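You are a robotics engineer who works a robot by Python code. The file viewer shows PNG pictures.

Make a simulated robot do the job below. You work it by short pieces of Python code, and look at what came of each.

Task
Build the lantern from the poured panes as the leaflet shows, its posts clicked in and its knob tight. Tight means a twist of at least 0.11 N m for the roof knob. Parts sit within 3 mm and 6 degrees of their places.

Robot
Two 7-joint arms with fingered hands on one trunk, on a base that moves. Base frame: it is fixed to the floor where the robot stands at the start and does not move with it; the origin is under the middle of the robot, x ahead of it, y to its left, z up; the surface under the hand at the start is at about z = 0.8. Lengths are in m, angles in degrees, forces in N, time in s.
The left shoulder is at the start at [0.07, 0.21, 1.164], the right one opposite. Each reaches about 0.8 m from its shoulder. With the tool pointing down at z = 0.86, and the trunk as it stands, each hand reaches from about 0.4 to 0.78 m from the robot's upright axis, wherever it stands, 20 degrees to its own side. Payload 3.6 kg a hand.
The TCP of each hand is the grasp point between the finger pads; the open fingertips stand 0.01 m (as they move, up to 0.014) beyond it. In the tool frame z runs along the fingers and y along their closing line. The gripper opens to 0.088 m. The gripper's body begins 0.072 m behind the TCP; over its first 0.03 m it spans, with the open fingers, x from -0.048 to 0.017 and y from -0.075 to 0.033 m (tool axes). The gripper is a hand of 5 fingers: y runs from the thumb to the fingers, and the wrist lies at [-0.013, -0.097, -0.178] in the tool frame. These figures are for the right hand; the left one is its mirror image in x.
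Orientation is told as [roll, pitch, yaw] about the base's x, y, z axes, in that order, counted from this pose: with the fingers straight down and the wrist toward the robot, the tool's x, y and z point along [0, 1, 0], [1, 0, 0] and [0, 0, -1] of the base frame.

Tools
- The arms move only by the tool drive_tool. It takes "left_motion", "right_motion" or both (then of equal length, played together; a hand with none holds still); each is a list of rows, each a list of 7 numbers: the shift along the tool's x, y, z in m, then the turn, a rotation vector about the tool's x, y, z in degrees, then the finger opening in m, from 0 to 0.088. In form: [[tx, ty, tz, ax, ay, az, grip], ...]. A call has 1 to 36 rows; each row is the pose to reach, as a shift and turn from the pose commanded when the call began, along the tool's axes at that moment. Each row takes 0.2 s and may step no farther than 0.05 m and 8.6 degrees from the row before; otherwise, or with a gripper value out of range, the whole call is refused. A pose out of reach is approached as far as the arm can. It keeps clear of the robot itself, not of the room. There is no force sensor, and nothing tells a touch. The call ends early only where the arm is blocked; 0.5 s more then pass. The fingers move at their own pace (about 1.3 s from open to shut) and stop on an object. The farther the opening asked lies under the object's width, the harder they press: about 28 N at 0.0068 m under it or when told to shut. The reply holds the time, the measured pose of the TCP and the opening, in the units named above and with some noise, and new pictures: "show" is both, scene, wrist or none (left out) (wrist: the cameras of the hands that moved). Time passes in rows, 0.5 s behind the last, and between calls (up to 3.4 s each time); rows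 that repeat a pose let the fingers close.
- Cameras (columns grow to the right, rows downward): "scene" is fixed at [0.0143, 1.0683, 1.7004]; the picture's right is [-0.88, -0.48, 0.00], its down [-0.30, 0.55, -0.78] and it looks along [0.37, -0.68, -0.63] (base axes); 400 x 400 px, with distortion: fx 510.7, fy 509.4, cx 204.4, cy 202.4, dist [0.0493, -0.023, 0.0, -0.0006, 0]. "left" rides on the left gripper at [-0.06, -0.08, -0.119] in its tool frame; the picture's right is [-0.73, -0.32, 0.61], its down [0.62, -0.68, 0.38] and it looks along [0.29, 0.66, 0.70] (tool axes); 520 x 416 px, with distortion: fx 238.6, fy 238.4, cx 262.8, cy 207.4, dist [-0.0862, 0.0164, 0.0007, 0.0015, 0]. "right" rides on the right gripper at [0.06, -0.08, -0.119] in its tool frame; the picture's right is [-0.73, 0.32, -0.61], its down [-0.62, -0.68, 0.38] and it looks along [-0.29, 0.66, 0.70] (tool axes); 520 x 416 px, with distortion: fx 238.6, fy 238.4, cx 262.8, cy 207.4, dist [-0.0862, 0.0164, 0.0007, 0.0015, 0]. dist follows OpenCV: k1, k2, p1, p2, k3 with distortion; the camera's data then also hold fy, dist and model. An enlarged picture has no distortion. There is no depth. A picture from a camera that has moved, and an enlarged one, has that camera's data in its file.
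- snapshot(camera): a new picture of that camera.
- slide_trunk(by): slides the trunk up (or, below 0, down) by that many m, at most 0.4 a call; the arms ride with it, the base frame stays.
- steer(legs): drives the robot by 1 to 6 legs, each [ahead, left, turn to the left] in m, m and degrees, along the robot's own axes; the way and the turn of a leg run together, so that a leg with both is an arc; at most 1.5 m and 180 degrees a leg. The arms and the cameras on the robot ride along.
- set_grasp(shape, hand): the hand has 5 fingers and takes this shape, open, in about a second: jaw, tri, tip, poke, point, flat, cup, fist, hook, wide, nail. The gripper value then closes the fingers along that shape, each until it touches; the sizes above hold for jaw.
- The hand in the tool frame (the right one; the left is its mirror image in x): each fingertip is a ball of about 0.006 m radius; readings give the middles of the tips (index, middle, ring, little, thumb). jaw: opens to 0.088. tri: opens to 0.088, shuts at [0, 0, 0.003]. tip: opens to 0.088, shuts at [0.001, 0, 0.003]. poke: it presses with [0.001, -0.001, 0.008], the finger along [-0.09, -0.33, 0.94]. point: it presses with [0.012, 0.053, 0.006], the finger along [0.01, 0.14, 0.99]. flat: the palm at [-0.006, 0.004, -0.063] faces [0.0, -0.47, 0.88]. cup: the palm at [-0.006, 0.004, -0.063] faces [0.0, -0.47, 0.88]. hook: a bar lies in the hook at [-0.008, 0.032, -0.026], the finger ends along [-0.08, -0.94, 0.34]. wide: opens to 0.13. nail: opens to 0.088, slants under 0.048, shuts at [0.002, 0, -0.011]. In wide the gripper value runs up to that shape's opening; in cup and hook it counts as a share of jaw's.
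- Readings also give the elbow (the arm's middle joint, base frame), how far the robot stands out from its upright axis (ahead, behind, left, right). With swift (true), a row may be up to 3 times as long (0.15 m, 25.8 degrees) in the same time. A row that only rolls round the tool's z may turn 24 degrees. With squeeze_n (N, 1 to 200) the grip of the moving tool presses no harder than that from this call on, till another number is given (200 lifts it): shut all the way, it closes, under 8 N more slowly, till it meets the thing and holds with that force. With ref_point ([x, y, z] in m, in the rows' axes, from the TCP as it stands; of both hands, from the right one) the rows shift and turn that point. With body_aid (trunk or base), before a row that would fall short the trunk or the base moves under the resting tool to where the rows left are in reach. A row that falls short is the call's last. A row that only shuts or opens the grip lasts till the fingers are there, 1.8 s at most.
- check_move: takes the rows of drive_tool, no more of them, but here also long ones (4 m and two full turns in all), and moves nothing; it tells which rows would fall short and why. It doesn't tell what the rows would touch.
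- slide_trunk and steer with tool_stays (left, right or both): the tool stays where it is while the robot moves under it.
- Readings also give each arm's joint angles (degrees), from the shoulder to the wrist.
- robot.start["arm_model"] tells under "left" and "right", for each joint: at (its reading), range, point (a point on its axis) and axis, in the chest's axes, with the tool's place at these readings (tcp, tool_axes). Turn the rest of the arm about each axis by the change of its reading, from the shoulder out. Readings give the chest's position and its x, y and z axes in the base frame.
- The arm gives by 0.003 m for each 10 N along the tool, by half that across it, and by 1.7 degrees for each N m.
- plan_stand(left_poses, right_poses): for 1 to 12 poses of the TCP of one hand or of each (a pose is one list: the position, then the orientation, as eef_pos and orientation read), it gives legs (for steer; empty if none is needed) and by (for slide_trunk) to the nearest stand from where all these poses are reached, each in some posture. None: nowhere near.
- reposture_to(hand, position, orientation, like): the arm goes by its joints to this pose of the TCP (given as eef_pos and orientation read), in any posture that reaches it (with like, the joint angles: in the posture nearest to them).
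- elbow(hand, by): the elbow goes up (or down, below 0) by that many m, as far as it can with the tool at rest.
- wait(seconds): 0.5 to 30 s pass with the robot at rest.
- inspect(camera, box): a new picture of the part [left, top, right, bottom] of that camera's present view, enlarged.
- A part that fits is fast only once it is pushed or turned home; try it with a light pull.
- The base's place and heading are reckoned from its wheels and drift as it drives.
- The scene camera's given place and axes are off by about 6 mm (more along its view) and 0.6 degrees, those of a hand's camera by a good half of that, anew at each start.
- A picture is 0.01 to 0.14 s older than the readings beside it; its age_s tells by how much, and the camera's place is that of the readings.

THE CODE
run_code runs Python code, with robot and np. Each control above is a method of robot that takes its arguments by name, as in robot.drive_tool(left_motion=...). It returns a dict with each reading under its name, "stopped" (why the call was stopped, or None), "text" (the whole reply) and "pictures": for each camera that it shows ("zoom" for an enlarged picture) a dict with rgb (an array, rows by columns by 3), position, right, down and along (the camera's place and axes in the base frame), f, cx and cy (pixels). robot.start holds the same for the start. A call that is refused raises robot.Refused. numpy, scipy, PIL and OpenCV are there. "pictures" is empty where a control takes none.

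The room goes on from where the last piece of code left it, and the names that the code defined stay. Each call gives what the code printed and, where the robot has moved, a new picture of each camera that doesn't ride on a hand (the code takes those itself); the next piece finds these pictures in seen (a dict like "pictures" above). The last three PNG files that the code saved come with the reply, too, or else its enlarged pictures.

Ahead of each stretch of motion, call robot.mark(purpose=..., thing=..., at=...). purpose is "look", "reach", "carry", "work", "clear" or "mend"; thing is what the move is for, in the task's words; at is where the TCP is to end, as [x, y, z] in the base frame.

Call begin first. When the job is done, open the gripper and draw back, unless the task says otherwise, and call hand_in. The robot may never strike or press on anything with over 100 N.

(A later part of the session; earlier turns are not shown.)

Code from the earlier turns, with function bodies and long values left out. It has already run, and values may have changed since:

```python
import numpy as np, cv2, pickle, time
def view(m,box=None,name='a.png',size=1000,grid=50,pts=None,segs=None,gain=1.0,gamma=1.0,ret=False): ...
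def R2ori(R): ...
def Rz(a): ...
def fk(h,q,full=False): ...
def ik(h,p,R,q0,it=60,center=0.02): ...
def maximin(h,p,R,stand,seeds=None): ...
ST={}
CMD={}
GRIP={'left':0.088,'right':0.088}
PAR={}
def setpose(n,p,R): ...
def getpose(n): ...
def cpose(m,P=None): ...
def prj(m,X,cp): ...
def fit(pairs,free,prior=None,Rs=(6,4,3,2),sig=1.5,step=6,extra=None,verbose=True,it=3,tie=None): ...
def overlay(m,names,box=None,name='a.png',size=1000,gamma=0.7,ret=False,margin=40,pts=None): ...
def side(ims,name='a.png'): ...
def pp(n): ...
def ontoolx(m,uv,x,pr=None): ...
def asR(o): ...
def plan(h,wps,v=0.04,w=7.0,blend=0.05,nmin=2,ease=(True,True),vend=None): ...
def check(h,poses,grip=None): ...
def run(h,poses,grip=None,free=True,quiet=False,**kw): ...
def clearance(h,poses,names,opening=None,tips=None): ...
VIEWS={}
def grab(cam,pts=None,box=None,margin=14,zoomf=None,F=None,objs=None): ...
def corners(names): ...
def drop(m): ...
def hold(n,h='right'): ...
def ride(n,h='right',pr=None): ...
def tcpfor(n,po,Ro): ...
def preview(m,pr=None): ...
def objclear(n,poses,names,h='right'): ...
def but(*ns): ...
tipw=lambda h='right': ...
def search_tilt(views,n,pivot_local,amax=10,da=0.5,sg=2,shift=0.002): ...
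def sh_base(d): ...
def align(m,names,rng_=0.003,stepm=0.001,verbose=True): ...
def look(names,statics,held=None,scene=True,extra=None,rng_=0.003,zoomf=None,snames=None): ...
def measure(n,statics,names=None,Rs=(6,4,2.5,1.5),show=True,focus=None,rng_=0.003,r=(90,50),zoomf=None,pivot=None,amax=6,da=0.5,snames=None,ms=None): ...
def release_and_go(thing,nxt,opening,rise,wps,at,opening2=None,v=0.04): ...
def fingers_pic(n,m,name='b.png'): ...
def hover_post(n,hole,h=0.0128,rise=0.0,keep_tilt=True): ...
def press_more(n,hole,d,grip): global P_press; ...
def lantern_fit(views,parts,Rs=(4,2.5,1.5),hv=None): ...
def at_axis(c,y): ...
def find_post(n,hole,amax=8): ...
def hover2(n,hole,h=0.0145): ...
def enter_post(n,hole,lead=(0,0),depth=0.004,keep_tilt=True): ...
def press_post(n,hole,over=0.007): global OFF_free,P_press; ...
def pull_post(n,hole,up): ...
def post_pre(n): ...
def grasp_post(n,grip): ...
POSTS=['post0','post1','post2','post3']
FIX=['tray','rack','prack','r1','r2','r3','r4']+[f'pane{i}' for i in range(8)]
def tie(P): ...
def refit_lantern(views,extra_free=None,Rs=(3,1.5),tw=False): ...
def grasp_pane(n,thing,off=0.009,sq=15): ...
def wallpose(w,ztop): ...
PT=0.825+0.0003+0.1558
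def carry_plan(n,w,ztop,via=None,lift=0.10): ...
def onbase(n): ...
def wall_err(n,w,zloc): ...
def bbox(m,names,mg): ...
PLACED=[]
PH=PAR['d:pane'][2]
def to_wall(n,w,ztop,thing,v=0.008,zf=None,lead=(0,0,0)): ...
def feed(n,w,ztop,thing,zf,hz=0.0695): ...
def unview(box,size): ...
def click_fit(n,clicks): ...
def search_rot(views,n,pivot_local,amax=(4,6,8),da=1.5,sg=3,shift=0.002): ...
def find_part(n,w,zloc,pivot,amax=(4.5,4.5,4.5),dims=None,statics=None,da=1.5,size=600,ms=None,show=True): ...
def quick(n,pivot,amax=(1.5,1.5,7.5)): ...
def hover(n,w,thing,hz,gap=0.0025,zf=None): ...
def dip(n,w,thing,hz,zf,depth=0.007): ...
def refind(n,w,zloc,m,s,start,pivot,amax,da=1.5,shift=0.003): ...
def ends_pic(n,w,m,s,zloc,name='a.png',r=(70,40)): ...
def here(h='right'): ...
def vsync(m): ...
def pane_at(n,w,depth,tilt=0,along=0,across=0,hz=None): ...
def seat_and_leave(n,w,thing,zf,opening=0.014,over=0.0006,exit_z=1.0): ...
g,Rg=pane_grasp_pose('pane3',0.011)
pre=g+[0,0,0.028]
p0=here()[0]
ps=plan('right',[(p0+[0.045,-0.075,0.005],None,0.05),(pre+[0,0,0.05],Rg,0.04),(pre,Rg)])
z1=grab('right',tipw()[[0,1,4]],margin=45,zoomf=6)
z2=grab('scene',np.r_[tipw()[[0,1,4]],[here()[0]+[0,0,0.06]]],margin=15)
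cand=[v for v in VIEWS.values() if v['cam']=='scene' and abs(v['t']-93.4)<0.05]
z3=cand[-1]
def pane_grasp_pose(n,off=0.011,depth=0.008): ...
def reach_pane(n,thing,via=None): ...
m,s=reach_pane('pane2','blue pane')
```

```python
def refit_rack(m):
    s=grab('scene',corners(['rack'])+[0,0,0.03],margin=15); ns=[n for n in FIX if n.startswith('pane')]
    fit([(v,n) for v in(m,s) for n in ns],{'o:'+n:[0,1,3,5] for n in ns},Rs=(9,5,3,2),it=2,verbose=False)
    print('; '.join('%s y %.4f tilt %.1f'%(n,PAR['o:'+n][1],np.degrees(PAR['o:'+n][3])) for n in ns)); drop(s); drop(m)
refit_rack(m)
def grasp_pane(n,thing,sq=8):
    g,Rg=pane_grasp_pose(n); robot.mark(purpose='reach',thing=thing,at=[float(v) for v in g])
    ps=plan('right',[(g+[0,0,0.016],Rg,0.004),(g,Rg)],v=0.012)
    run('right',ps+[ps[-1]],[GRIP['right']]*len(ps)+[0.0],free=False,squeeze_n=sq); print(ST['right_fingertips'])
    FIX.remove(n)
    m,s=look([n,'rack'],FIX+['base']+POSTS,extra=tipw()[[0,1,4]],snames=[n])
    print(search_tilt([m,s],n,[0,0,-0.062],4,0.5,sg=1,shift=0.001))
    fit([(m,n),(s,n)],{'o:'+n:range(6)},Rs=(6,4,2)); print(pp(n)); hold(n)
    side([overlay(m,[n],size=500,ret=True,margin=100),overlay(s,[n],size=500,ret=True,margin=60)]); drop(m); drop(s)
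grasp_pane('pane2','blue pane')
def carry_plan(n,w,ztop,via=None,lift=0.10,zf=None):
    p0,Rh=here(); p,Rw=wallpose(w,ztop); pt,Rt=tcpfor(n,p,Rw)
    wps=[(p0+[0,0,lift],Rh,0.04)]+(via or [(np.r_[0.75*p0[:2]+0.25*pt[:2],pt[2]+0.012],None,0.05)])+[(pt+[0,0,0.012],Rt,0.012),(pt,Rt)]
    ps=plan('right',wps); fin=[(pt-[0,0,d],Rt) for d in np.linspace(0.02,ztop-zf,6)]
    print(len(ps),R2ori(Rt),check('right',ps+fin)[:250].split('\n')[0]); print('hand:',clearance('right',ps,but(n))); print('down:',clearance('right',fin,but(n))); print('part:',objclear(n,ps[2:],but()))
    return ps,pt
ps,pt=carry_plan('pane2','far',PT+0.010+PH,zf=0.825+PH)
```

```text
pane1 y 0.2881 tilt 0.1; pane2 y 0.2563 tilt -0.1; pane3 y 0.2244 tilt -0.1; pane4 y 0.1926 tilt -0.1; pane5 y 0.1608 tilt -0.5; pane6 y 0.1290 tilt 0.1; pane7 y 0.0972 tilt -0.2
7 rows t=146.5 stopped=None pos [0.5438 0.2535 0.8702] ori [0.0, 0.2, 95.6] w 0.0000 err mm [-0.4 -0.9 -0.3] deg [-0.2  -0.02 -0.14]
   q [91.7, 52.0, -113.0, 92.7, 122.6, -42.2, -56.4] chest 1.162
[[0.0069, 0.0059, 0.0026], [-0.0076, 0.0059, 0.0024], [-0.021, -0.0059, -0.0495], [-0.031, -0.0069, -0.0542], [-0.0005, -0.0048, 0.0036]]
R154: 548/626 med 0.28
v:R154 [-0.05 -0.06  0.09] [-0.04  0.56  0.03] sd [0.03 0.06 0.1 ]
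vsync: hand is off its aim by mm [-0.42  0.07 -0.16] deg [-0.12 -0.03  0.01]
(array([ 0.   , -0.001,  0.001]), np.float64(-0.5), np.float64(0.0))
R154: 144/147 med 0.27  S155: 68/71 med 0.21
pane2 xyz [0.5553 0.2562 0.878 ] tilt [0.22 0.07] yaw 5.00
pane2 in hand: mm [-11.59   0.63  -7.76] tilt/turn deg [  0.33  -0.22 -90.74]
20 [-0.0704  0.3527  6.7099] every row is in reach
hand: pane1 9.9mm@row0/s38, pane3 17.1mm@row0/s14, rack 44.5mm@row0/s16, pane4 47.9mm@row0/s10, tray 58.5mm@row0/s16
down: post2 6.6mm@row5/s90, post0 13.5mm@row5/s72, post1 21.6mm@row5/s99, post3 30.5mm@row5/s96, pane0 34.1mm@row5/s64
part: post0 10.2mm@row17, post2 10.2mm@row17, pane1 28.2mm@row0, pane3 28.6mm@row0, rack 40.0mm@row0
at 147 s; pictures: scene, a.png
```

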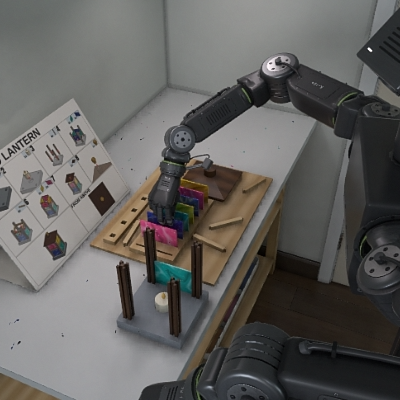

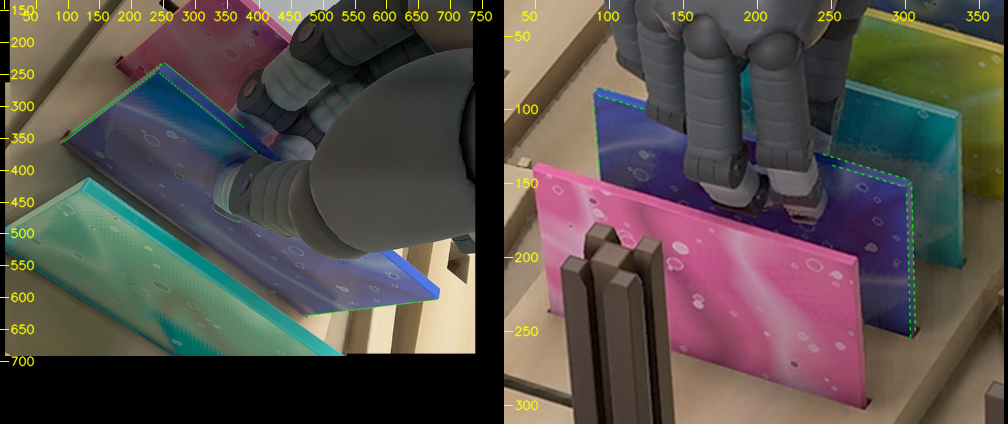

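```python
robot.mark(purpose='carry',thing='blue pane',at=[float(v) for v in pt-[0,0,0.166]])
run('right',ps,free=False); print(ST['right_fingertips']); ride('pane2')
m,s=find_part('pane2','far',-PH,[-0.01,0,-0.011],amax=(6,6,9))
```

```text
20 rows t=151.0 stopped=None pos [0.4816 0.4744 1.0548] ori [-0.4, 0.4, 6.6] w 0.0000 err mm [-2.8 -1.4  2. ] deg [-0.33  0.01 -0.11]
   q [127.8, 2.9, -120.8, 94.6, 89.4, -66.4, 100.6] chest 1.163
[[0.0069, 0.0059, 0.0026], [-0.0076, 0.0058, 0.0044], [-0.021, -0.0047, -0.0547], [-0.0314, -0.0042, -0.06], [0.0003, -0.0062, 0.003]]
R156: 2157/2394 med 0.34
v:R156 [-0.03  0.01  0.04] [ 0.99 -0.38  0.11] sd [0.03 0.03 0.06]
vsync: hand is off its aim by mm [-1.83 -1.97  1.1 ] deg [-0.46 -0.   -0.19]
search (array([-0.001,  0.   ,  0.001]), np.float64(-1.5), np.float64(1.5), np.float64(0.0))
R156: 289/294 med 0.31  S157: 155/156 med 0.12
vsync: hand is off its aim by mm [-0.01 -0.01 -0.01] deg [ 0. -0. -0.]
pane2 xyz [0.4842 0.4619 1.061 ] tilt [0.75 1.24] yaw -84.79 sd [0.08 0.06 0.12]
pane2 in hand: mm [-12.03   0.24  -7.05] tilt/turn deg [  0.5    1.71 -91.3 ]
ends (along,across,over tops) mm [ 1.12 -3.21 11.25] [ 1.1  -4.53  9.77]  lean out of plane 1.16 deg
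at 151 s; pictures: scene, a.png
```

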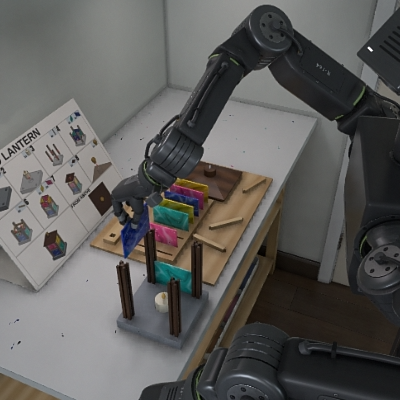

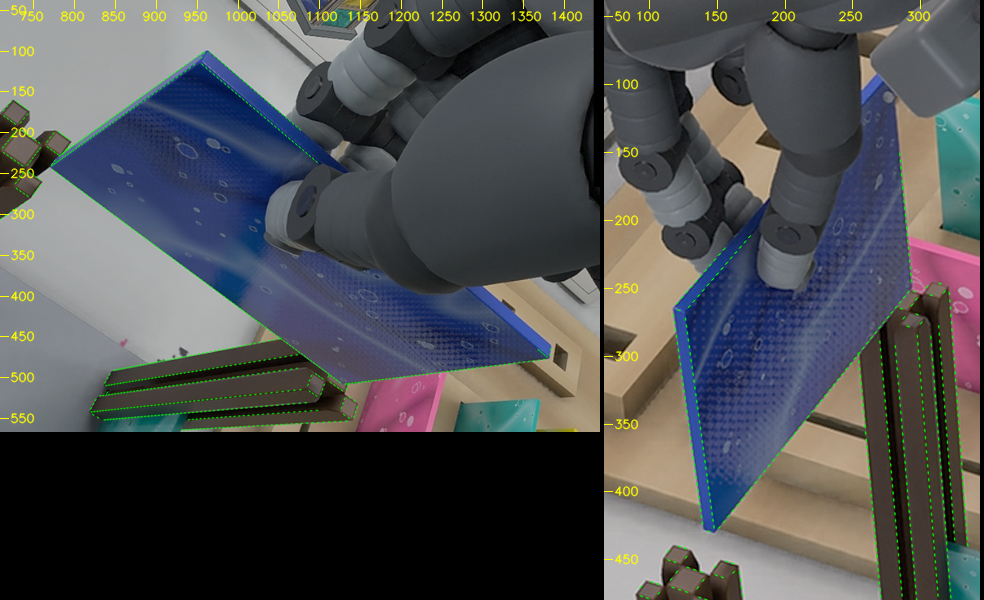

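```python
hover('pane2','far','blue pane',PH,gap=0.002,zf=0.825+PH)
m,s=find_part('pane2','far',-PH,[-0.01,0,-0.011],amax=(3,3,7.5),show=False); ends_pic('pane2','far',m,s,-PH)
```

```text
2 rows t=151.7 stopped=None pos [0.4866 0.4757 1.0456] ori [-1.4, -0.6, 7.2] w 0.0000 err mm [ 1.8 -0.4  0.4] deg [-0.01  0.15 -0.08]
   q [127.0, 1.9, -121.6, 94.2, 87.8, -66.1, 100.9] chest 1.163
R158: 2239/2503 med 0.33
v:R158 [-0.13  0.05  0.05] [-1.13 -0.78 -0.83] sd [0.03 0.02 0.05]
vsync: hand is off its aim by mm [0.97 0.2  0.59] deg [-0.05  0.22 -0.1 ]
search (array([0., 0., 0.]), np.float64(0.0), np.float64(0.0), np.float64(0.0))
R158: 299/303 med 0.30  S159: 150/152 med 0.14
vsync: hand is off its aim by mm [-0.01 -0.   -0.02] deg [-0. -0. -0.]
pane2 xyz [0.4874 0.4646 1.0532] tilt [-0.01  0.25] yaw -84.11 sd [0.08 0.06 0.12]
pane2 in hand: mm [-12.03   0.25  -7.08] tilt/turn deg [  0.51   1.76 -91.27]
ends (along,across,over tops) mm [-0.11  0.74  2.61] [-0.11  0.62  2.59]  lean out of plane 0.25 deg
at 152 s; pictures: scene, a.png
```

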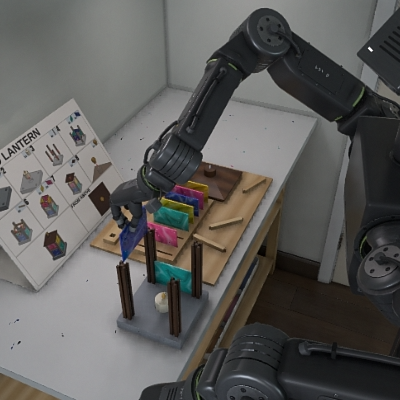

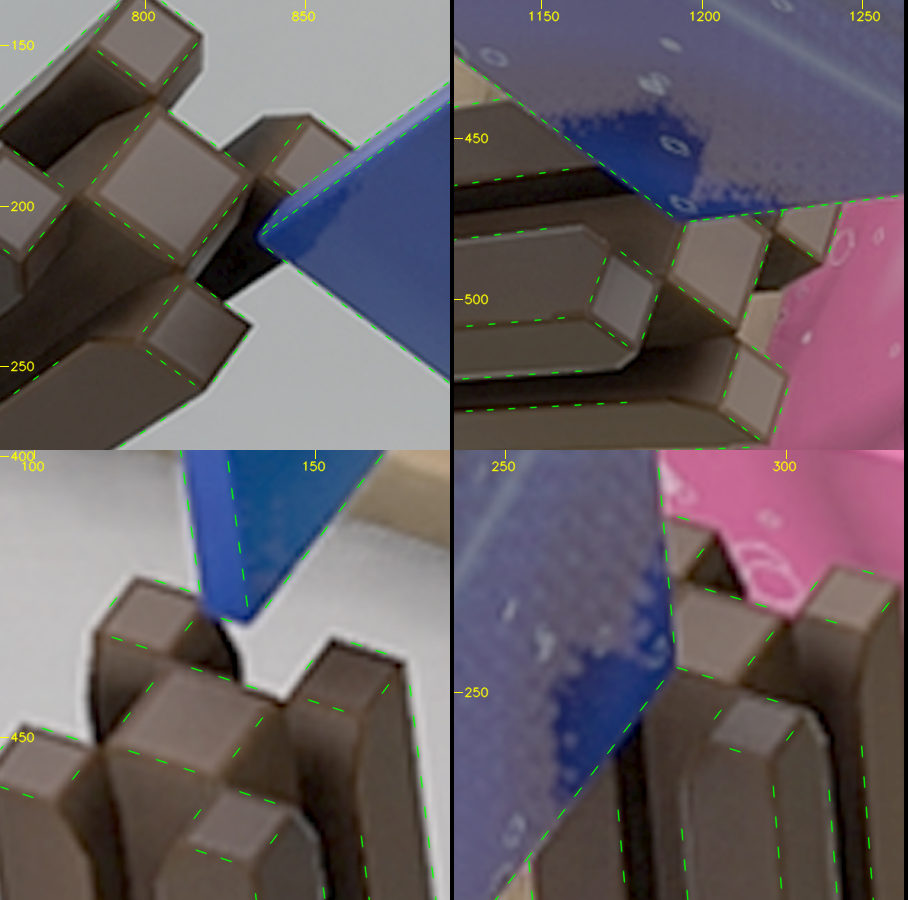

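```python
def dip(n,w,thing,hz,zf,depth=0.008):
    pt,Rt=pane_at(n,w,depth,hz=hz); ps=[(pt+[0,0,depth+0.0003],Rt),(pt+[0,0,depth/2],Rt),(pt,Rt)]
    robot.mark(purpose='carry',thing=thing,at=[float(x) for x in pt-[0,0,PT-depth+hz-zf]])
    run('right',ps,free=False); ride(n)
dip('pane2','far','blue pane',PH,0.825+PH)
m,s=find_part('pane2','far',-PH,[-0.01,0,-0.011],amax=(3,6,6),size=500)
```

```text
3 rows t=152.8 stopped=None pos [0.485  0.4759 1.0354] ori [-1.0, -1.0, 7.2] w 0.0000 err mm [ 0.2 -0.2  0.2] deg [ 0.47 -0.16 -0.04]
   q [126.3, 1.5, -122.3, 95.2, 86.1, -65.5, 103.1] chest 1.163
R160: 2175/2435 med 0.30
v:R160 [-0.05  0.05  0.03] [-1.76  0.19 -0.86] sd [0.02 0.02 0.05]
vsync: hand is off its aim by mm [-0.7  -0.18  0.06] deg [ 0.17 -0.17 -0.06]
search (array([0., 0., 0.]), np.float64(0.0), np.float64(0.0), np.float64(0.0))
R160: 285/294 med 0.34  S161: 132/140 med 0.22
vsync: hand is off its aim by mm [-0.02 -0.   -0.03] deg [ 0.   -0.01 -0.  ]
pane2 xyz [0.4857 0.4642 1.0426] tilt [ 0.29 -0.08] yaw -83.80 sd [0.08 0.06 0.13]
pane2 in hand: mm [-12.02   0.29  -7.14] tilt/turn deg [  0.55   1.93 -90.97]
ends (along,across,over tops) mm [-0.22 -0.8  -7.7 ] [-0.23 -0.4  -8.18]  lean out of plane -0.11 deg
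at 153 s; pictures: scene, a.png
```

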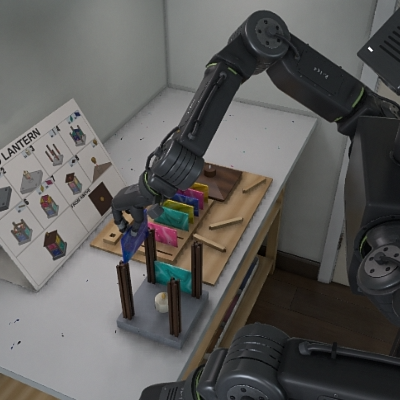

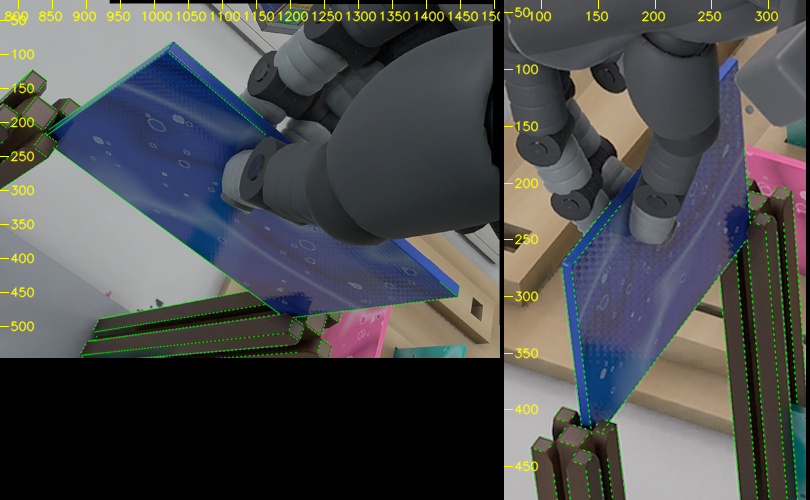

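```python
def slide_home(n,w,thing,hz,zf,over=0.0005,v=0.02):
    pt,Rt=pane_at(n,w,PT-(zf-hz)+over,hz=hz); p0,Rh=here()
    ps=plan('right',[(np.r_[pt[:2],p0[2]-0.01],Rt,0.004),(pt,Rt)],v=v)
    c=check('right',ps); assert c.startswith('every'),c
    print(clearance('right',ps,but(n)))
    robot.mark(purpose='carry',thing=thing,at=[float(x) for x in pt])
    run('right',ps,free=False); ride(n)
    st=['base']+POSTS+FIX+PLACED; m,s=look([n,'base'],st,n,snames=[n]+POSTS)
    c,Rw=wallpose(w,zf); setpose(n,c,Rw if getpose(n)[1][:,0]@Rw[:,0]>0 else Rw@Rz(180)); mu=PAR['o:'+n].copy()
    fit([(m,n),(s,n)],{'o:'+n:range(6)},{'o:'+n:(mu,[0.001,0.001,0.01,0.03,0.03,0.01])},Rs=(8,5,3,1.5)); print(pp(n),'seat error mm %.2f'%((PAR['o:'+n][2]-zf)*1000)); wall_err(n,w,-hz)
    side([overlay(m,[n]+POSTS,size=500,ret=True,box=bbox(m,[n],60)),overlay(s,[n]+POSTS,size=500,ret=True,box=bbox(s,[n],50))]); drop(m); drop(s); return m,s
def leave(n,thing,opening=0.014,exit_z=1.0):
    p0,Rh=here(); robot.mark(purpose='clear',thing=thing,at=[float(p0[0]),float(p0[1]),exit_z])
    run('right',[(p0,Rh)]+plan('right',[(np.r_[p0[:2],exit_z],Rh)],v=0.03),opening,free=False); PLACED.append(n)
m,s=slide_home('pane2','far','blue pane',PH,0.825+PH)
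```

```text
post2 9.2mm@row10/s90, post0 11.2mm@row11/s72, post1 18.5mm@row11/s99, post3 30.7mm@row11/s96, pane0 35.4mm@row11/s64
12 rows t=155.5 stopped=None pos [0.4852 0.477  0.8875] ori [-1.3, -1.0, 7.2] w 0.0000 err mm [0.4 0.9 1. ] deg [ 0.3  -0.1   0.25]
   q [103.7, 0.1, -124.2, 92.3, 63.4, -67.4, 114.3] chest 1.164
R162: 1357/1457 med 0.25
v:R162 [-0.09  0.02 -0.02] [ 0.26 -0.9  -0.71] sd [0.03 0.01 0.03]
vsync: hand is off its aim by mm [0.07 0.72 0.79] deg [ 0.06 -0.05  0.29]
R162: 100/112 med 0.12  S163: 39/39 med 0.13
pane2 xyz [0.4868 0.4649 0.8948] tilt [-0.25  0.3 ] yaw -83.76 seat error mm 0.33
ends (along,across,over tops) mm [  -0.26   -0.24 -155.96] [  -0.26    0.24 -155.58]  lean out of plane 0.32 deg
at 156 s; pictures: scene, a.png
```

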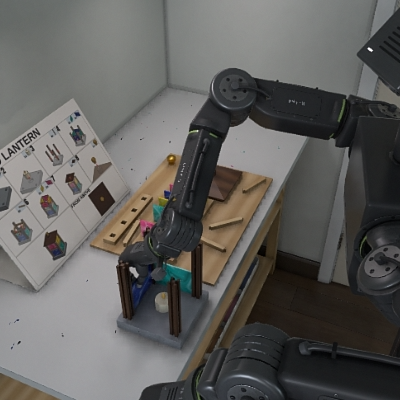

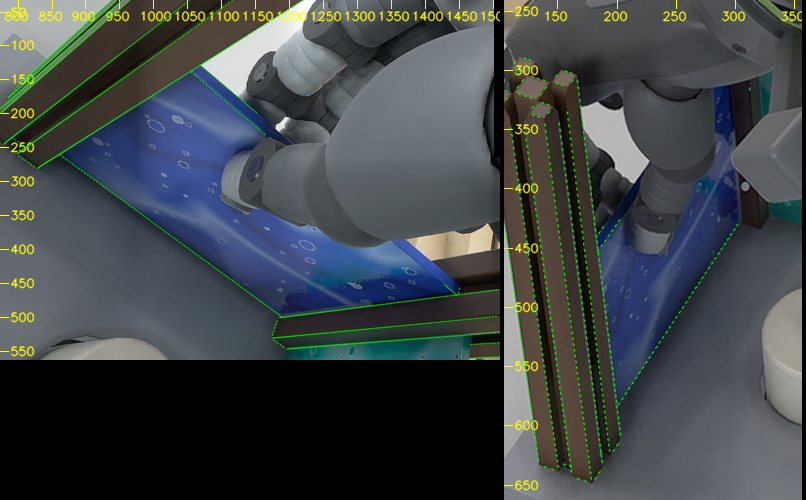

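```python
import inspect as I
print(here())
print(FIX,PLACED)
```

```text
(array([0.4849, 0.4768, 0.8873]), array([[-0.1256,  0.9919,  0.0192],
       [ 0.9917,  0.126 , -0.0244],
       [-0.0267,  0.016 , -0.9995]]))
['tray', 'rack', 'prack', 'r1', 'r2', 'r3', 'r4', 'pane1', 'pane3', 'pane4', 'pane5', 'pane6', 'pane7'] ['pane0']
at 156 s; pictures: none, as the robot has not moved
```

```python
leave('pane2','blue pane')
print(here())
g,Rg=pane_grasp_pose('pane3'); pre=g+[0,0,0.024]; p0=here()[0]
ps=plan('right',[(p0+[0.045,-0.075,0.005],None,0.05)]+[(pre+[0,0,0.05],Rg,0.04),(pre,Rg)])
print(check('right',ps+[(g,Rg)])[:200]); print(clearance('right',ps,but(),0.009))
print(np.round([p for p,_ in ps],3))
```

```text
9 rows t=158.8 stopped=None pos [0.4851 0.4762 0.9988] ori [-1.3, -1.0, 7.2] w 0.0139 err mm [ 0.2 -0.6 -1.2] deg [ 0.24 -0.05 -0.04]
   q [114.8, 4.8, -115.2, 95.5, 74.6, -73.4, 104.7] chest 1.164
(array([0.4849, 0.4768, 1.    ]), array([[-0.1256,  0.9919,  0.0192],
       [ 0.9917,  0.126 , -0.0244],
       [-0.0267,  0.016 , -0.9995]]))
every row is in reach
right fingertips at the last pose, as now bent (base frame): [[0.54, 0.235, 0.864], [0.555, 0.236, 0.864], [0.569, 0.219, 0.914], [0.578, 0.219, 0.92], [0.549, 0.209, 0.866]]
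pane3 8.0mm@row17/s29, post2 15.0mm@row3/s16, pane4 16.5mm@row17/s16, post0 31.1mm@row0/s29, pane1 43.0mm@row17/s38
[[0.488 0.471 1.   ]
 [0.496 0.458 1.001]
 [0.507 0.44  1.002]
 [0.516 0.421 1.002]
 [0.524 0.404 1.001]
 [0.529 0.387 0.998]
 [0.532 0.371 0.994]
 [0.534 0.355 0.989]
 [0.536 0.338 0.984]
 [0.538 0.322 0.978]
 [0.539 0.304 0.972]
 [0.541 0.286 0.966]
 [0.543 0.265 0.959]
 [0.545 0.244 0.949]
 [0.547 0.228 0.932]
 [0.547 0.223 0.912]
 [0.547 0.222 0.899]
 [0.547 0.222 0.895]]
at 159 s; pictures: scene
```

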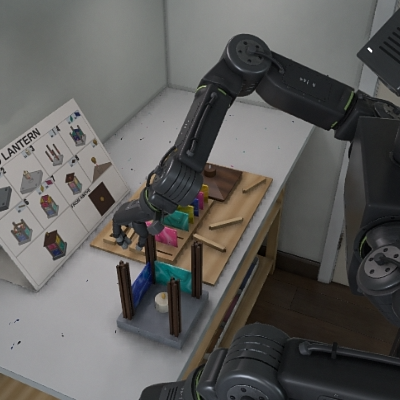

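```python
m,s=reach_pane('pane3','teal pane'); refit_rack(m)
```

```text
pane3 8.0mm@row17/s29, post2 15.0mm@row3/s16, pane4 16.5mm@row17/s16, post0 31.1mm@row0/s29, pane1 43.0mm@row17/s38
18 rows t=163.5 stopped=None pos [0.5502 0.2227 0.8921] ori [-0.2, -0.2, 95.3] w 0.0095 err mm [ 2.8  0.3 -2.4] deg [ 0.22 -0.18 -0.21]
   q [92.5, 57.3, -110.4, 93.8, 122.8, -46.6, -58.4] chest 1.164
[[0.0068, 0.0103, 0.0027], [-0.0082, 0.0098, 0.0032], [-0.021, -0.0057, -0.0458], [-0.0307, -0.0075, -0.0525], [0.0001, -0.0111, 0.0015]]
R164: 1660/2181 med 0.58
v:R164 [-0.11 -0.01 -0.01] [-1.04  0.17  0.34] sd [0.03 0.01 0.03]
vsync: hand is off its aim by mm [ 2.09  1.42 -2.26] deg [ 0.11 -0.36 -0.16]
S165: 1591/1707 med 0.33
base xyz [0.4318 0.4586 0.825 ] tilt [0. 0.] yaw 5.95 [ 0.2643 -3.8386  0.2297  0.407 ]
pane1 y 0.2880 tilt 2.1; pane3 y 0.2243 tilt 0.1; pane4 y 0.1926 tilt -0.1; pane5 y 0.1608 tilt -0.2; pane6 y 0.1290 tilt -0.1; pane7 y 0.0971 tilt 0.1
at 163 s; pictures: scene, a.png
```

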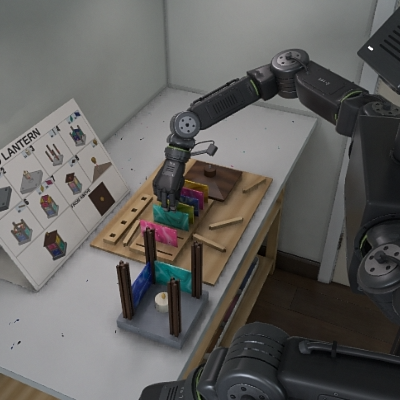

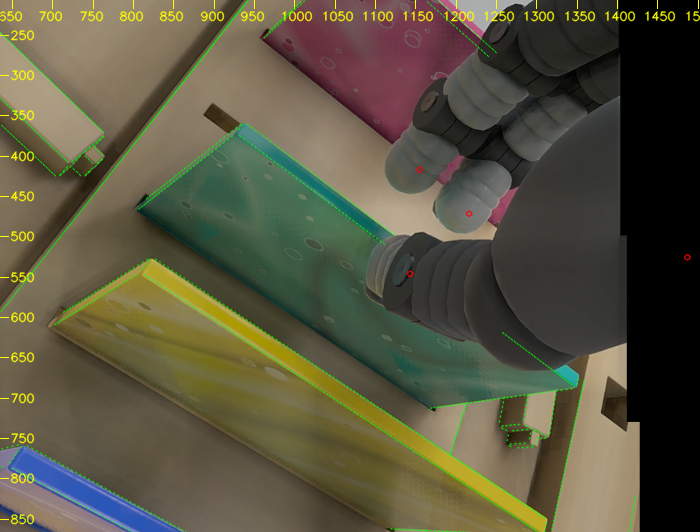

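```python
grasp_pane('pane3','teal pane')
ps,pt=carry_plan('pane3','left',PT+0.010+PH,zf=0.825+PH); print(np.round([p for p,_ in ps],3))
```

```text
7 rows t=165.9 stopped=None pos [0.5462 0.2198 0.8707] ori [0.4, 0.1, 95.9] w 0.0002 err mm [-1.1 -2.5  0.2] deg [-0.14  0.39  0.26]
   q [90.8, 56.3, -112.2, 92.5, 124.1, -44.7, -61.2] chest 1.165
[[0.0073, 0.0058, 0.0038], [-0.0068, 0.0059, 0.0038], [-0.0211, -0.0062, -0.049], [-0.0306, -0.007, -0.0531], [0.0001, -0.0057, 0.0023]]
R167: 1666/2149 med 0.44
v:R167 [-0.05 -0.04  0.04] [ 0.2   0.31 -0.33] sd [0.02 0.01 0.03]
vsync: hand is off its aim by mm [-0.68 -0.06 -0.14] deg [-0.17  0.16  0.23]
(array([ 0.   , -0.001,  0.001]), np.float64(0.0), np.float64(0.0))
R167: 132/135 med 0.29  S168: 67/76 med 0.22
pane3 xyz [0.5582 0.2239 0.8781] tilt [ 0.04 -0.07] yaw 5.57
pane3 in hand: mm [-11.65   0.48  -7.7 ] tilt/turn deg [ -0.05  -0.34 -90.3 ]
16 [ 0.2482  0.1803 96.2542] every row is in reach
hand: pane4 16.2mm@row0/s14, pane1 35.7mm@row0/s35, rack 44.4mm@row0/s42, pane5 47.4mm@row0/s11, tray 58.4mm@row0/s42
down: post0 6.4mm@row5/s90, post1 14.4mm@row5/s72, post3 21.9mm@row5/s99, post2 30.2mm@row5/s96, pane2 34.0mm@row5/s64
part: post1 10.2mm@row13, post0 10.2mm@row13, post2 24.0mm@row7, pane4 28.3mm@row0, post3 38.8mm@row8
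[[0.547 0.222 0.877]
 [0.547 0.222 0.895]
 [0.547 0.222 0.923]
 [0.545 0.226 0.961]
 [0.538 0.241 0.995]
 [0.528 0.264 1.024]
 [0.516 0.289 1.05 ]
 [0.501 0.322 1.063]
 [0.485 0.357 1.065]
 [0.469 0.392 1.065]
 [0.453 0.427 1.065]
 [0.438 0.459 1.065]
 [0.427 0.485 1.065]
 [0.418 0.503 1.065]
 [0.415 0.511 1.058]
 [0.414 0.511 1.053]]
at 166 s; pictures: scene, a.png
```

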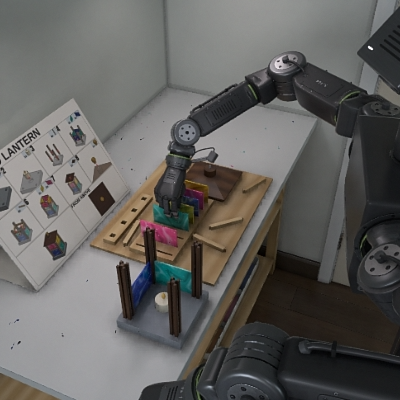

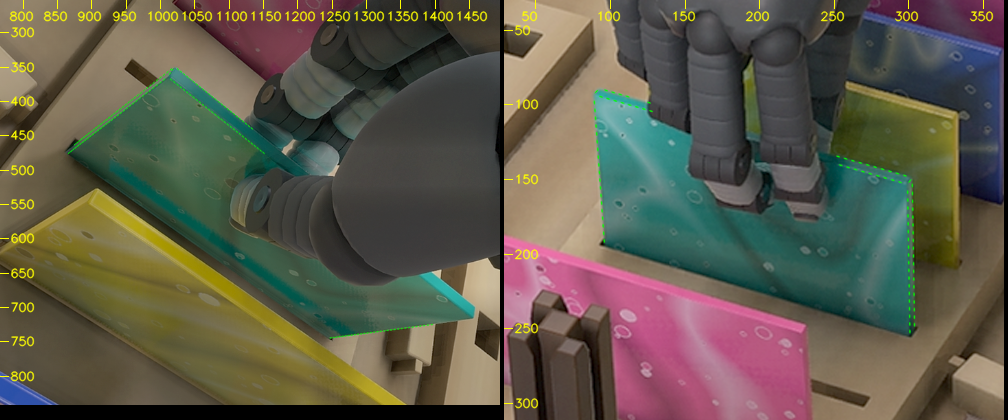

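```python
zf=0.825+PH
robot.mark(purpose='carry',thing='teal pane',at=[float(pt[0]),float(pt[1]),float(zf-0.008)])
run('right',ps,free=False); ride('pane3')
m,s=find_part('pane3','left',-PH,[-0.01,0,-0.011],amax=(6,6,9))
```

```text
16 rows t=170.2 stopped=None pos [0.4137 0.5101 1.0558] ori [0.4, 0.1, 95.9] w 0.0000 err mm [-0.8 -1.4  2.9] deg [ 0.06  0.16 -0.35]
   q [114.7, 15.4, -107.9, 94.0, 118.5, -41.6, -7.8] chest 1.164
R169: 1434/1601 med 0.39
v:R169 [-0.06 -0.01  0.07] [ 0.66 -0.52 -0.17] sd [0.04 0.04 0.07]
vsync: hand is off its aim by mm [-0.46 -0.52  2.16] deg [-0.01 -0.09 -0.43]
search (array([0., 0., 0.]), np.float64(-3.0), np.float64(1.5), np.float64(0.0))
R169: 290/292 med 0.26  S170: 183/188 med 0.24
vsync: hand is off its aim by mm [0.01 0.01 0.02] deg [ 0.    0.   -0.01]
pane3 xyz [0.4263 0.5131 1.0617] tilt [-2.64  1.75] yaw 5.28 sd [0.05 0.05 0.07]
pane3 in hand: mm [-12.44   0.85  -6.67] tilt/turn deg [ -0.33   3.22 -90.52]
ends (along,across,over tops) mm [-2.13 -2.53 12.97] [-2.2  -3.76  9.56]  lean out of plane 2.44 deg
at 170 s; pictures: scene, a.png
```

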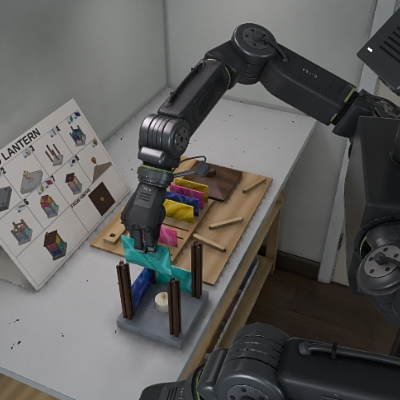

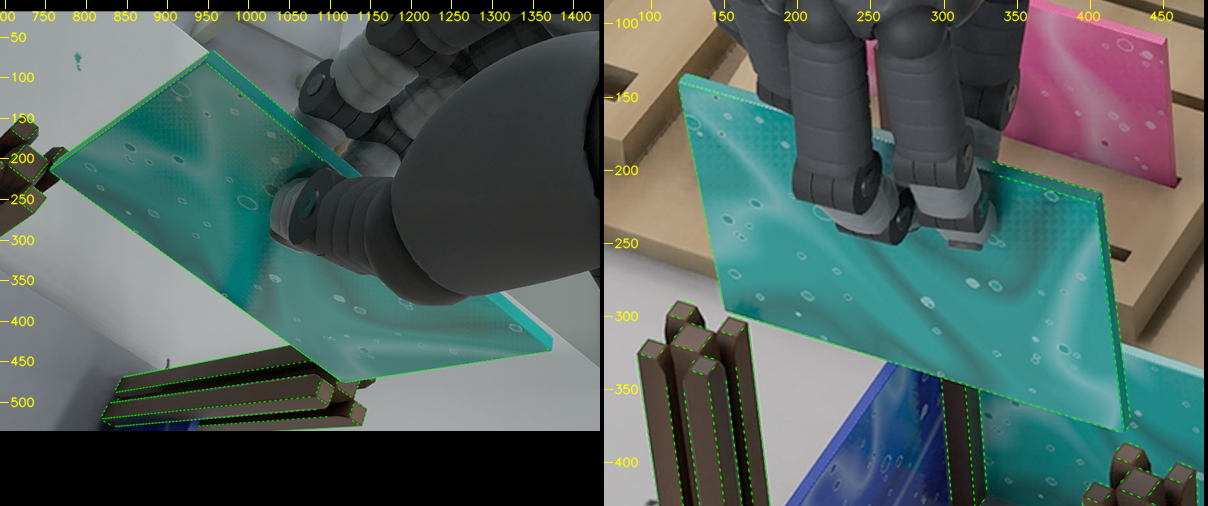

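```python
hover('pane3','left','teal pane',PH,gap=0.002,zf=zf)
m,s=find_part('pane3','left',-PH,[-0.01,0,-0.011],amax=(3,3,3))
```

```text
2 rows t=171.1 stopped=None pos [0.4134 0.5098 1.0467] ori [-1.3, -2.2, 96.8] w 0.0000 err mm [-0.6 -1.5  1.2] deg [-0.11  0.54  0.29]
   q [113.8, 16.6, -108.9, 96.4, 115.5, -37.6, -7.6] chest 1.164
R171: 1383/1588 med 0.41
v:R171 [-0.07 -0.06  0.04] [ 0.18 -0.16 -0.32] sd [0.03 0.03 0.06]
vsync: hand is off its aim by mm [ 0.31  0.01 -0.2 ] deg [-0.19  0.32  0.24]
search (array([0., 0., 0.]), np.float64(0.0), np.float64(0.0), np.float64(0.0))
R171: 284/288 med 0.22  S172: 192/196 med 0.22
vsync: hand is off its aim by mm [ 0.   -0.02  0.04] deg [0.   0.   0.01]
pane3 xyz [0.4264 0.5133 1.0523] tilt [-0.3   0.43] yaw 6.13 sd [0.05 0.05 0.06]
pane3 in hand: mm [-12.41   0.8   -6.69] tilt/turn deg [ -0.31   3.39 -90.6 ]
ends (along,across,over tops) mm [-0.23 -0.47  2.18] [-0.24 -0.16  1.39]  lean out of plane 0.25 deg
at 171 s; pictures: scene, a.png
```

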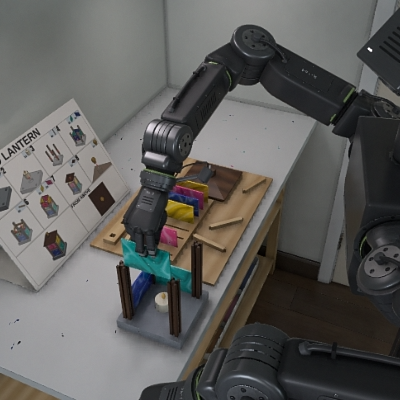

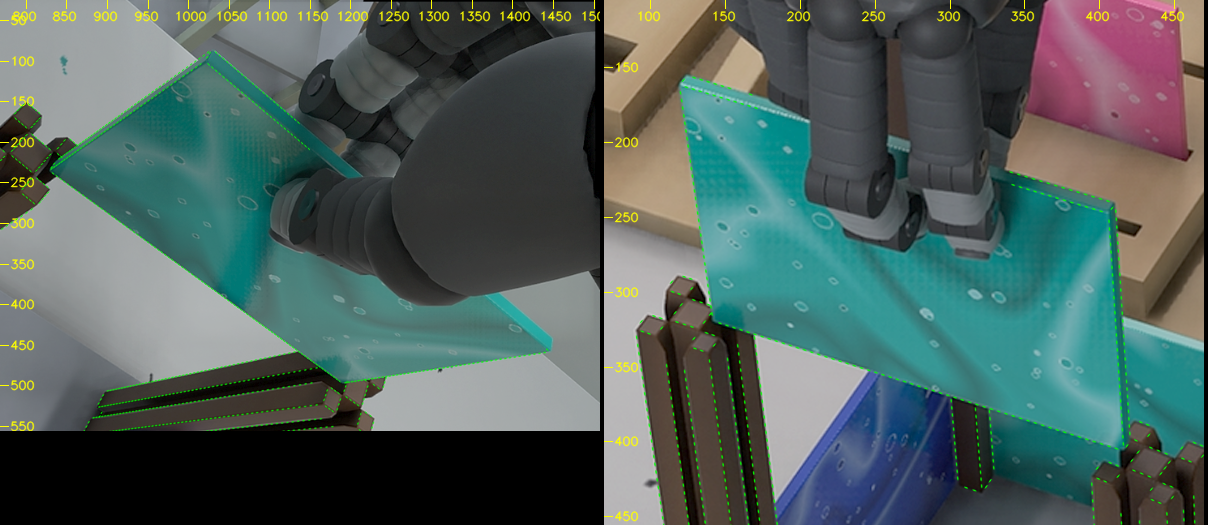

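```python
dip('pane3','left','teal pane',PH,zf)
m,s=find_part('pane3','left',-PH,[-0.01,0,-0.011],amax=(4.5,4.5,4.5))
```

```text
3 rows t=172.2 stopped=None pos [0.4129 0.5097 1.0346] ori [-2.1, -2.4, 96.8] w 0.0000 err mm [-1.1 -1.7 -0.8] deg [ 0.07 -0.12  0.18]
   q [114.3, 16.2, -111.1, 97.5, 114.6, -34.8, -7.0] chest 1.164
R173: 1350/1614 med 0.49
v:R173 [ 0.03 -0.01  0.08] [ 0.33 -0.83 -0.68] sd [0.04 0.05 0.06]
vsync: hand is off its aim by mm [-0.29 -0.52 -0.37] deg [ 0.06 -0.3   0.17]
search (array([0., 0., 0.]), np.float64(0.0), np.float64(0.0), np.float64(0.0))
R173: 271/283 med 0.28  S174: 177/183 med 0.17
vsync: hand is off its aim by mm [ 0.15  0.16 -0.13] deg [-0.04  0.04 -0.02]
pane3 xyz [0.4259 0.513  1.042 ] tilt [-0.07 -0.19] yaw 6.03 sd [0.05 0.05 0.06]
pane3 in hand: mm [-12.46   0.85  -6.61] tilt/turn deg [ -0.31   3.52 -90.67]
ends (along,across,over tops) mm [ 0.07 -0.43 -8.68] [ 0.07 -0.3  -8.37]  lean out of plane 0.09 deg
at 172 s; pictures: scene, a.png
```

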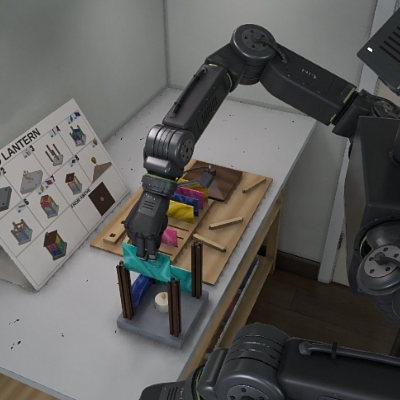

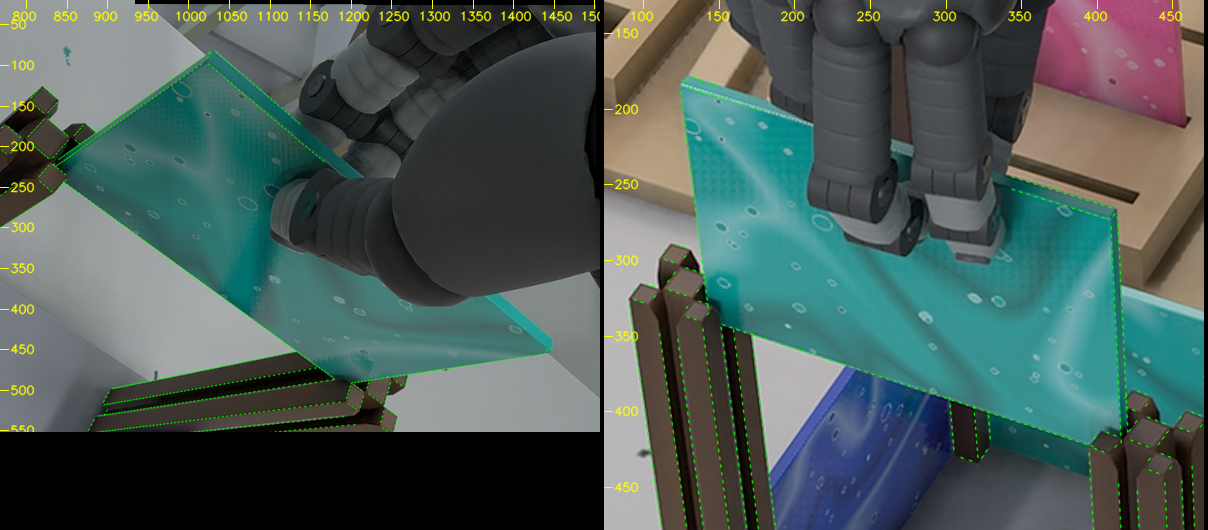

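```python
m,s=slide_home('pane3','left','teal pane',PH,zf)
```

```text
post0 10.8mm@row10/s90, post1 11.0mm@row10/s72, post3 15.9mm@row11/s99, post2 29.3mm@row11/s96, pane2 36.1mm@row11/s64
12 rows t=174.8 stopped=None pos [0.4137 0.5105 0.8874] ori [-1.8, -2.7, 96.5] w 0.0000 err mm [-0.3 -0.8  0.5] deg [ 0.25  0.28 -0.17]
   q [98.5, 12.7, -119.5, 94.7, 93.2, -22.3, 2.2] chest 1.165
R175: 1302/1414 med 0.41
v:R175 [-0.01 -0.1   0.05] [ 0.96 -0.64 -1.33] sd [0.02 0.04 0.04]
vsync: hand is off its aim by mm [0.29 0.21 0.35] deg [ 0.32  0.1  -0.15]
R175: 107/107 med 0.14  S176: 58/58 med 0.12
pane3 xyz [0.4261 0.5132 0.8947] tilt [ 0.03 -0.16] yaw 5.93 seat error mm 0.21
ends (along,across,over tops) mm [   0.2    -0.01 -156.03] [   0.2    -0.04 -155.74]  lean out of plane -0.01 deg
at 175 s; pictures: scene, a.png
```

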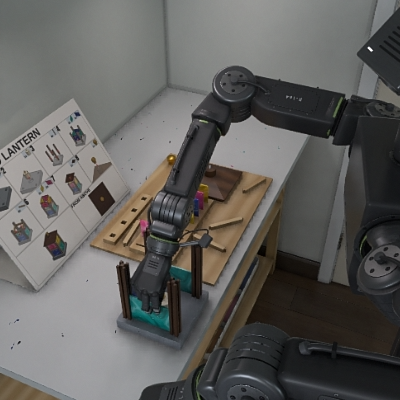

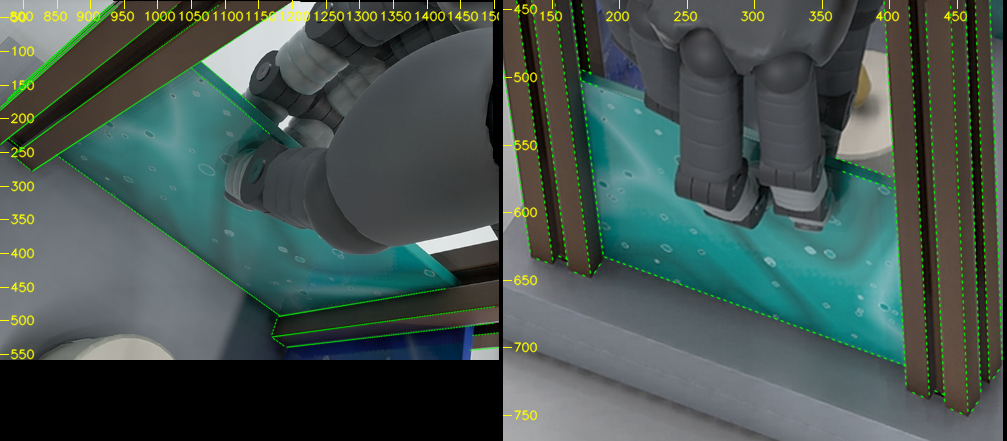

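```python
leave('pane3','teal pane')
g,Rg=pane_grasp_pose('pane5'); pre=g+[0,0,0.024]; p0=here()[0]
via=[(p0+[0.05,-0.12,0.012],None,0.05)]
ps=plan('right',via+[(pre+[0,0,0.05],Rg,0.04),(pre,Rg)])
print(check('right',ps+[(g,Rg)])[:30]); c=clearance('right',ps,but(),0.009); print(c)
print(np.round([p for p,_ in ps],3))
```

```text
9 rows t=177.9 stopped=None pos [0.4127 0.5106 0.9988] ori [-1.9, -2.7, 96.5] w 0.0127 err mm [-1.6 -0.9 -1.2] deg [-0.07  0.08 -0.03]
   q [107.0, 17.1, -109.1, 98.2, 103.9, -34.6, -2.0] chest 1.166
every row is in reach
right fi
pane5 8.1mm@row14/s42, pane6 16.4mm@row14/s16, pane4 17.4mm@row14/s41, post2 22.5mm@row4/s42, post1 27.4mm@row0/s29
[[0.417 0.505 1.001]
 [0.424 0.489 1.002]
 [0.435 0.462 1.005]
 [0.449 0.427 1.008]
 [0.464 0.391 1.008]
 [0.478 0.356 1.001]
 [0.491 0.321 0.991]
 [0.505 0.286 0.981]
 [0.518 0.251 0.971]
 [0.532 0.216 0.961]
 [0.544 0.184 0.951]
 [0.551 0.165 0.932]
 [0.554 0.159 0.912]
 [0.554 0.159 0.899]
 [0.554 0.159 0.895]]
at 178 s; pictures: scene
```

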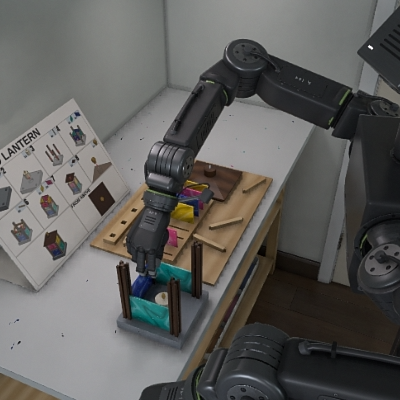

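```python
m,s=reach_pane('pane5','blue pane',via); refit_rack(m)
```

```text
pane5 8.1mm@row14/s42, pane6 16.4mm@row14/s16, pane4 17.4mm@row14/s41, post2 22.5mm@row4/s42, post1 27.4mm@row0/s29
15 rows t=181.9 stopped=None pos [0.5525 0.1583 0.8944] ori [0.1, -0.2, 95.8] w 0.0080 err mm [-1.1 -0.5 -0.2] deg [0.19 0.12 0.29]
   q [88.3, 65.4, -105.0, 92.3, 124.1, -53.4, -66.8] chest 1.167
[[0.0072, 0.0099, 0.0031], [-0.0083, 0.0098, 0.0026], [-0.0206, -0.0058, -0.047], [-0.0291, -0.0072, -0.0522], [-0.0002, -0.0108, 0.003]]
R177: 1586/1950 med 0.56
v:R177 [-0.02 -0.1   0.04] [ 0.42 -0.26 -0.22] sd [0.03 0.02 0.03]
vsync: hand is off its aim by mm [-0.37  0.72 -1.87] deg [ 0.2  -0.06  0.18]
S178: 1547/1651 med 0.32
base xyz [0.4318 0.4585 0.825 ] tilt [0. 0.] yaw 5.95 [ 0.2643 -3.8386  0.2297  0.407 ]
pane1 y 0.2879 tilt 1.6; pane4 y 0.1924 tilt -0.0; pane5 y 0.1607 tilt -0.1; pane6 y 0.1290 tilt -0.1; pane7 y 0.0972 tilt -0.1
at 182 s; pictures: scene, a.png
```

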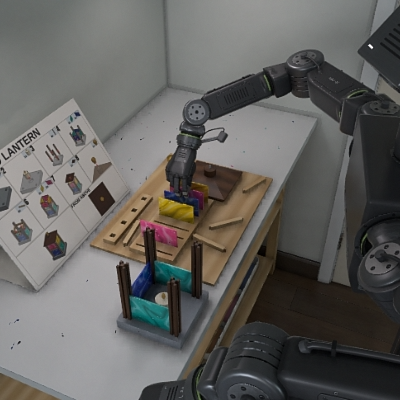

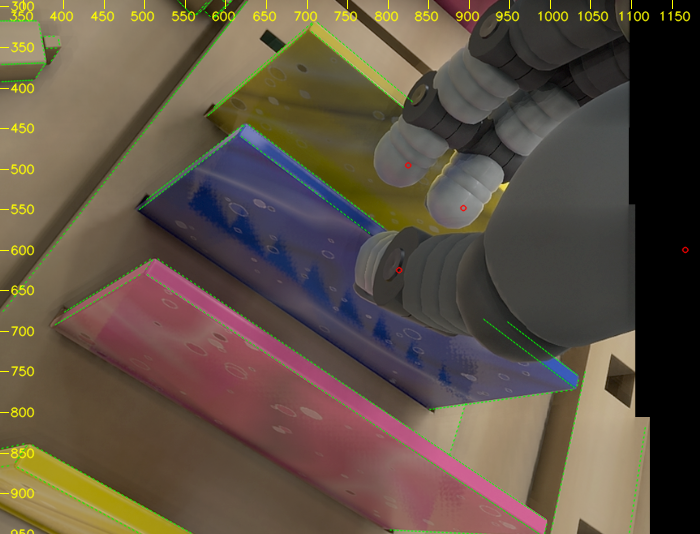

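```python
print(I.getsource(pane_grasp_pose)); 
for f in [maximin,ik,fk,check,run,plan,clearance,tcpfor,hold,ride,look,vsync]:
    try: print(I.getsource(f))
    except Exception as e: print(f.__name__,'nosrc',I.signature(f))
g,Rg=pane_grasp_pose('pane5'); pP,RP=getpose('pane5')
rel_p=Rg.T@(pP-g); rel_R=Rg.T@RP
for zt in [PT+0.02+PH,PT+PH,0.95,0.825+PH]:
    c,Rw=wallpose('near',zt); Rt=Rw@rel_R.T; pt=c-Rt@rel_p
    print(np.round(pt,3),np.round(R2ori(Rt),1))
```

```text
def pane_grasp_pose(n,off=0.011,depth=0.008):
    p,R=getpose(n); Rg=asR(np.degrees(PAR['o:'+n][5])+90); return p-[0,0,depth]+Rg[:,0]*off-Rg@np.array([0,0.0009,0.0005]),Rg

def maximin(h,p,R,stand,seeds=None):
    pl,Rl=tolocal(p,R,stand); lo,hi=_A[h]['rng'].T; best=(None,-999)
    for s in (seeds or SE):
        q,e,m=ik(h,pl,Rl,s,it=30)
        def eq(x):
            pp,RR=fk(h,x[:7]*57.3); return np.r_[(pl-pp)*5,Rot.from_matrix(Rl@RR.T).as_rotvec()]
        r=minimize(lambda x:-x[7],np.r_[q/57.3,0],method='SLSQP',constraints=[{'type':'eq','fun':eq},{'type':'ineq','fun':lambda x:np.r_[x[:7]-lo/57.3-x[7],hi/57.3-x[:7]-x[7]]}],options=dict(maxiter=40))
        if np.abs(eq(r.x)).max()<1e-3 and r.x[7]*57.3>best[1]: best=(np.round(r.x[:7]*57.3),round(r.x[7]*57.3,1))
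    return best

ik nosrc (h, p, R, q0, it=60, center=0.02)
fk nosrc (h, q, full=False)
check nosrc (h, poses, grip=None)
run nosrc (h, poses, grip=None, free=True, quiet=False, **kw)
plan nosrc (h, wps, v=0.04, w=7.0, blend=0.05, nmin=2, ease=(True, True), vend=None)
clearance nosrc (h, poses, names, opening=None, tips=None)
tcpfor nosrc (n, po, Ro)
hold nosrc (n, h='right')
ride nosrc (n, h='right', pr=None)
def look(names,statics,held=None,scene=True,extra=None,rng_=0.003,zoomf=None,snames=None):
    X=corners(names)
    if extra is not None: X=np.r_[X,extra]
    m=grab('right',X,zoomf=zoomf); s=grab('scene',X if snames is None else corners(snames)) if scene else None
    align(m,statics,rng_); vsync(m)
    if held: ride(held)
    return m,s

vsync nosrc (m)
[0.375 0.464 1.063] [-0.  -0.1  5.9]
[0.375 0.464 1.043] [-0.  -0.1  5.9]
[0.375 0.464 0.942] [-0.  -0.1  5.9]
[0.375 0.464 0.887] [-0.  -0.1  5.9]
at 182 s; pictures: none, as the robot has not moved
```

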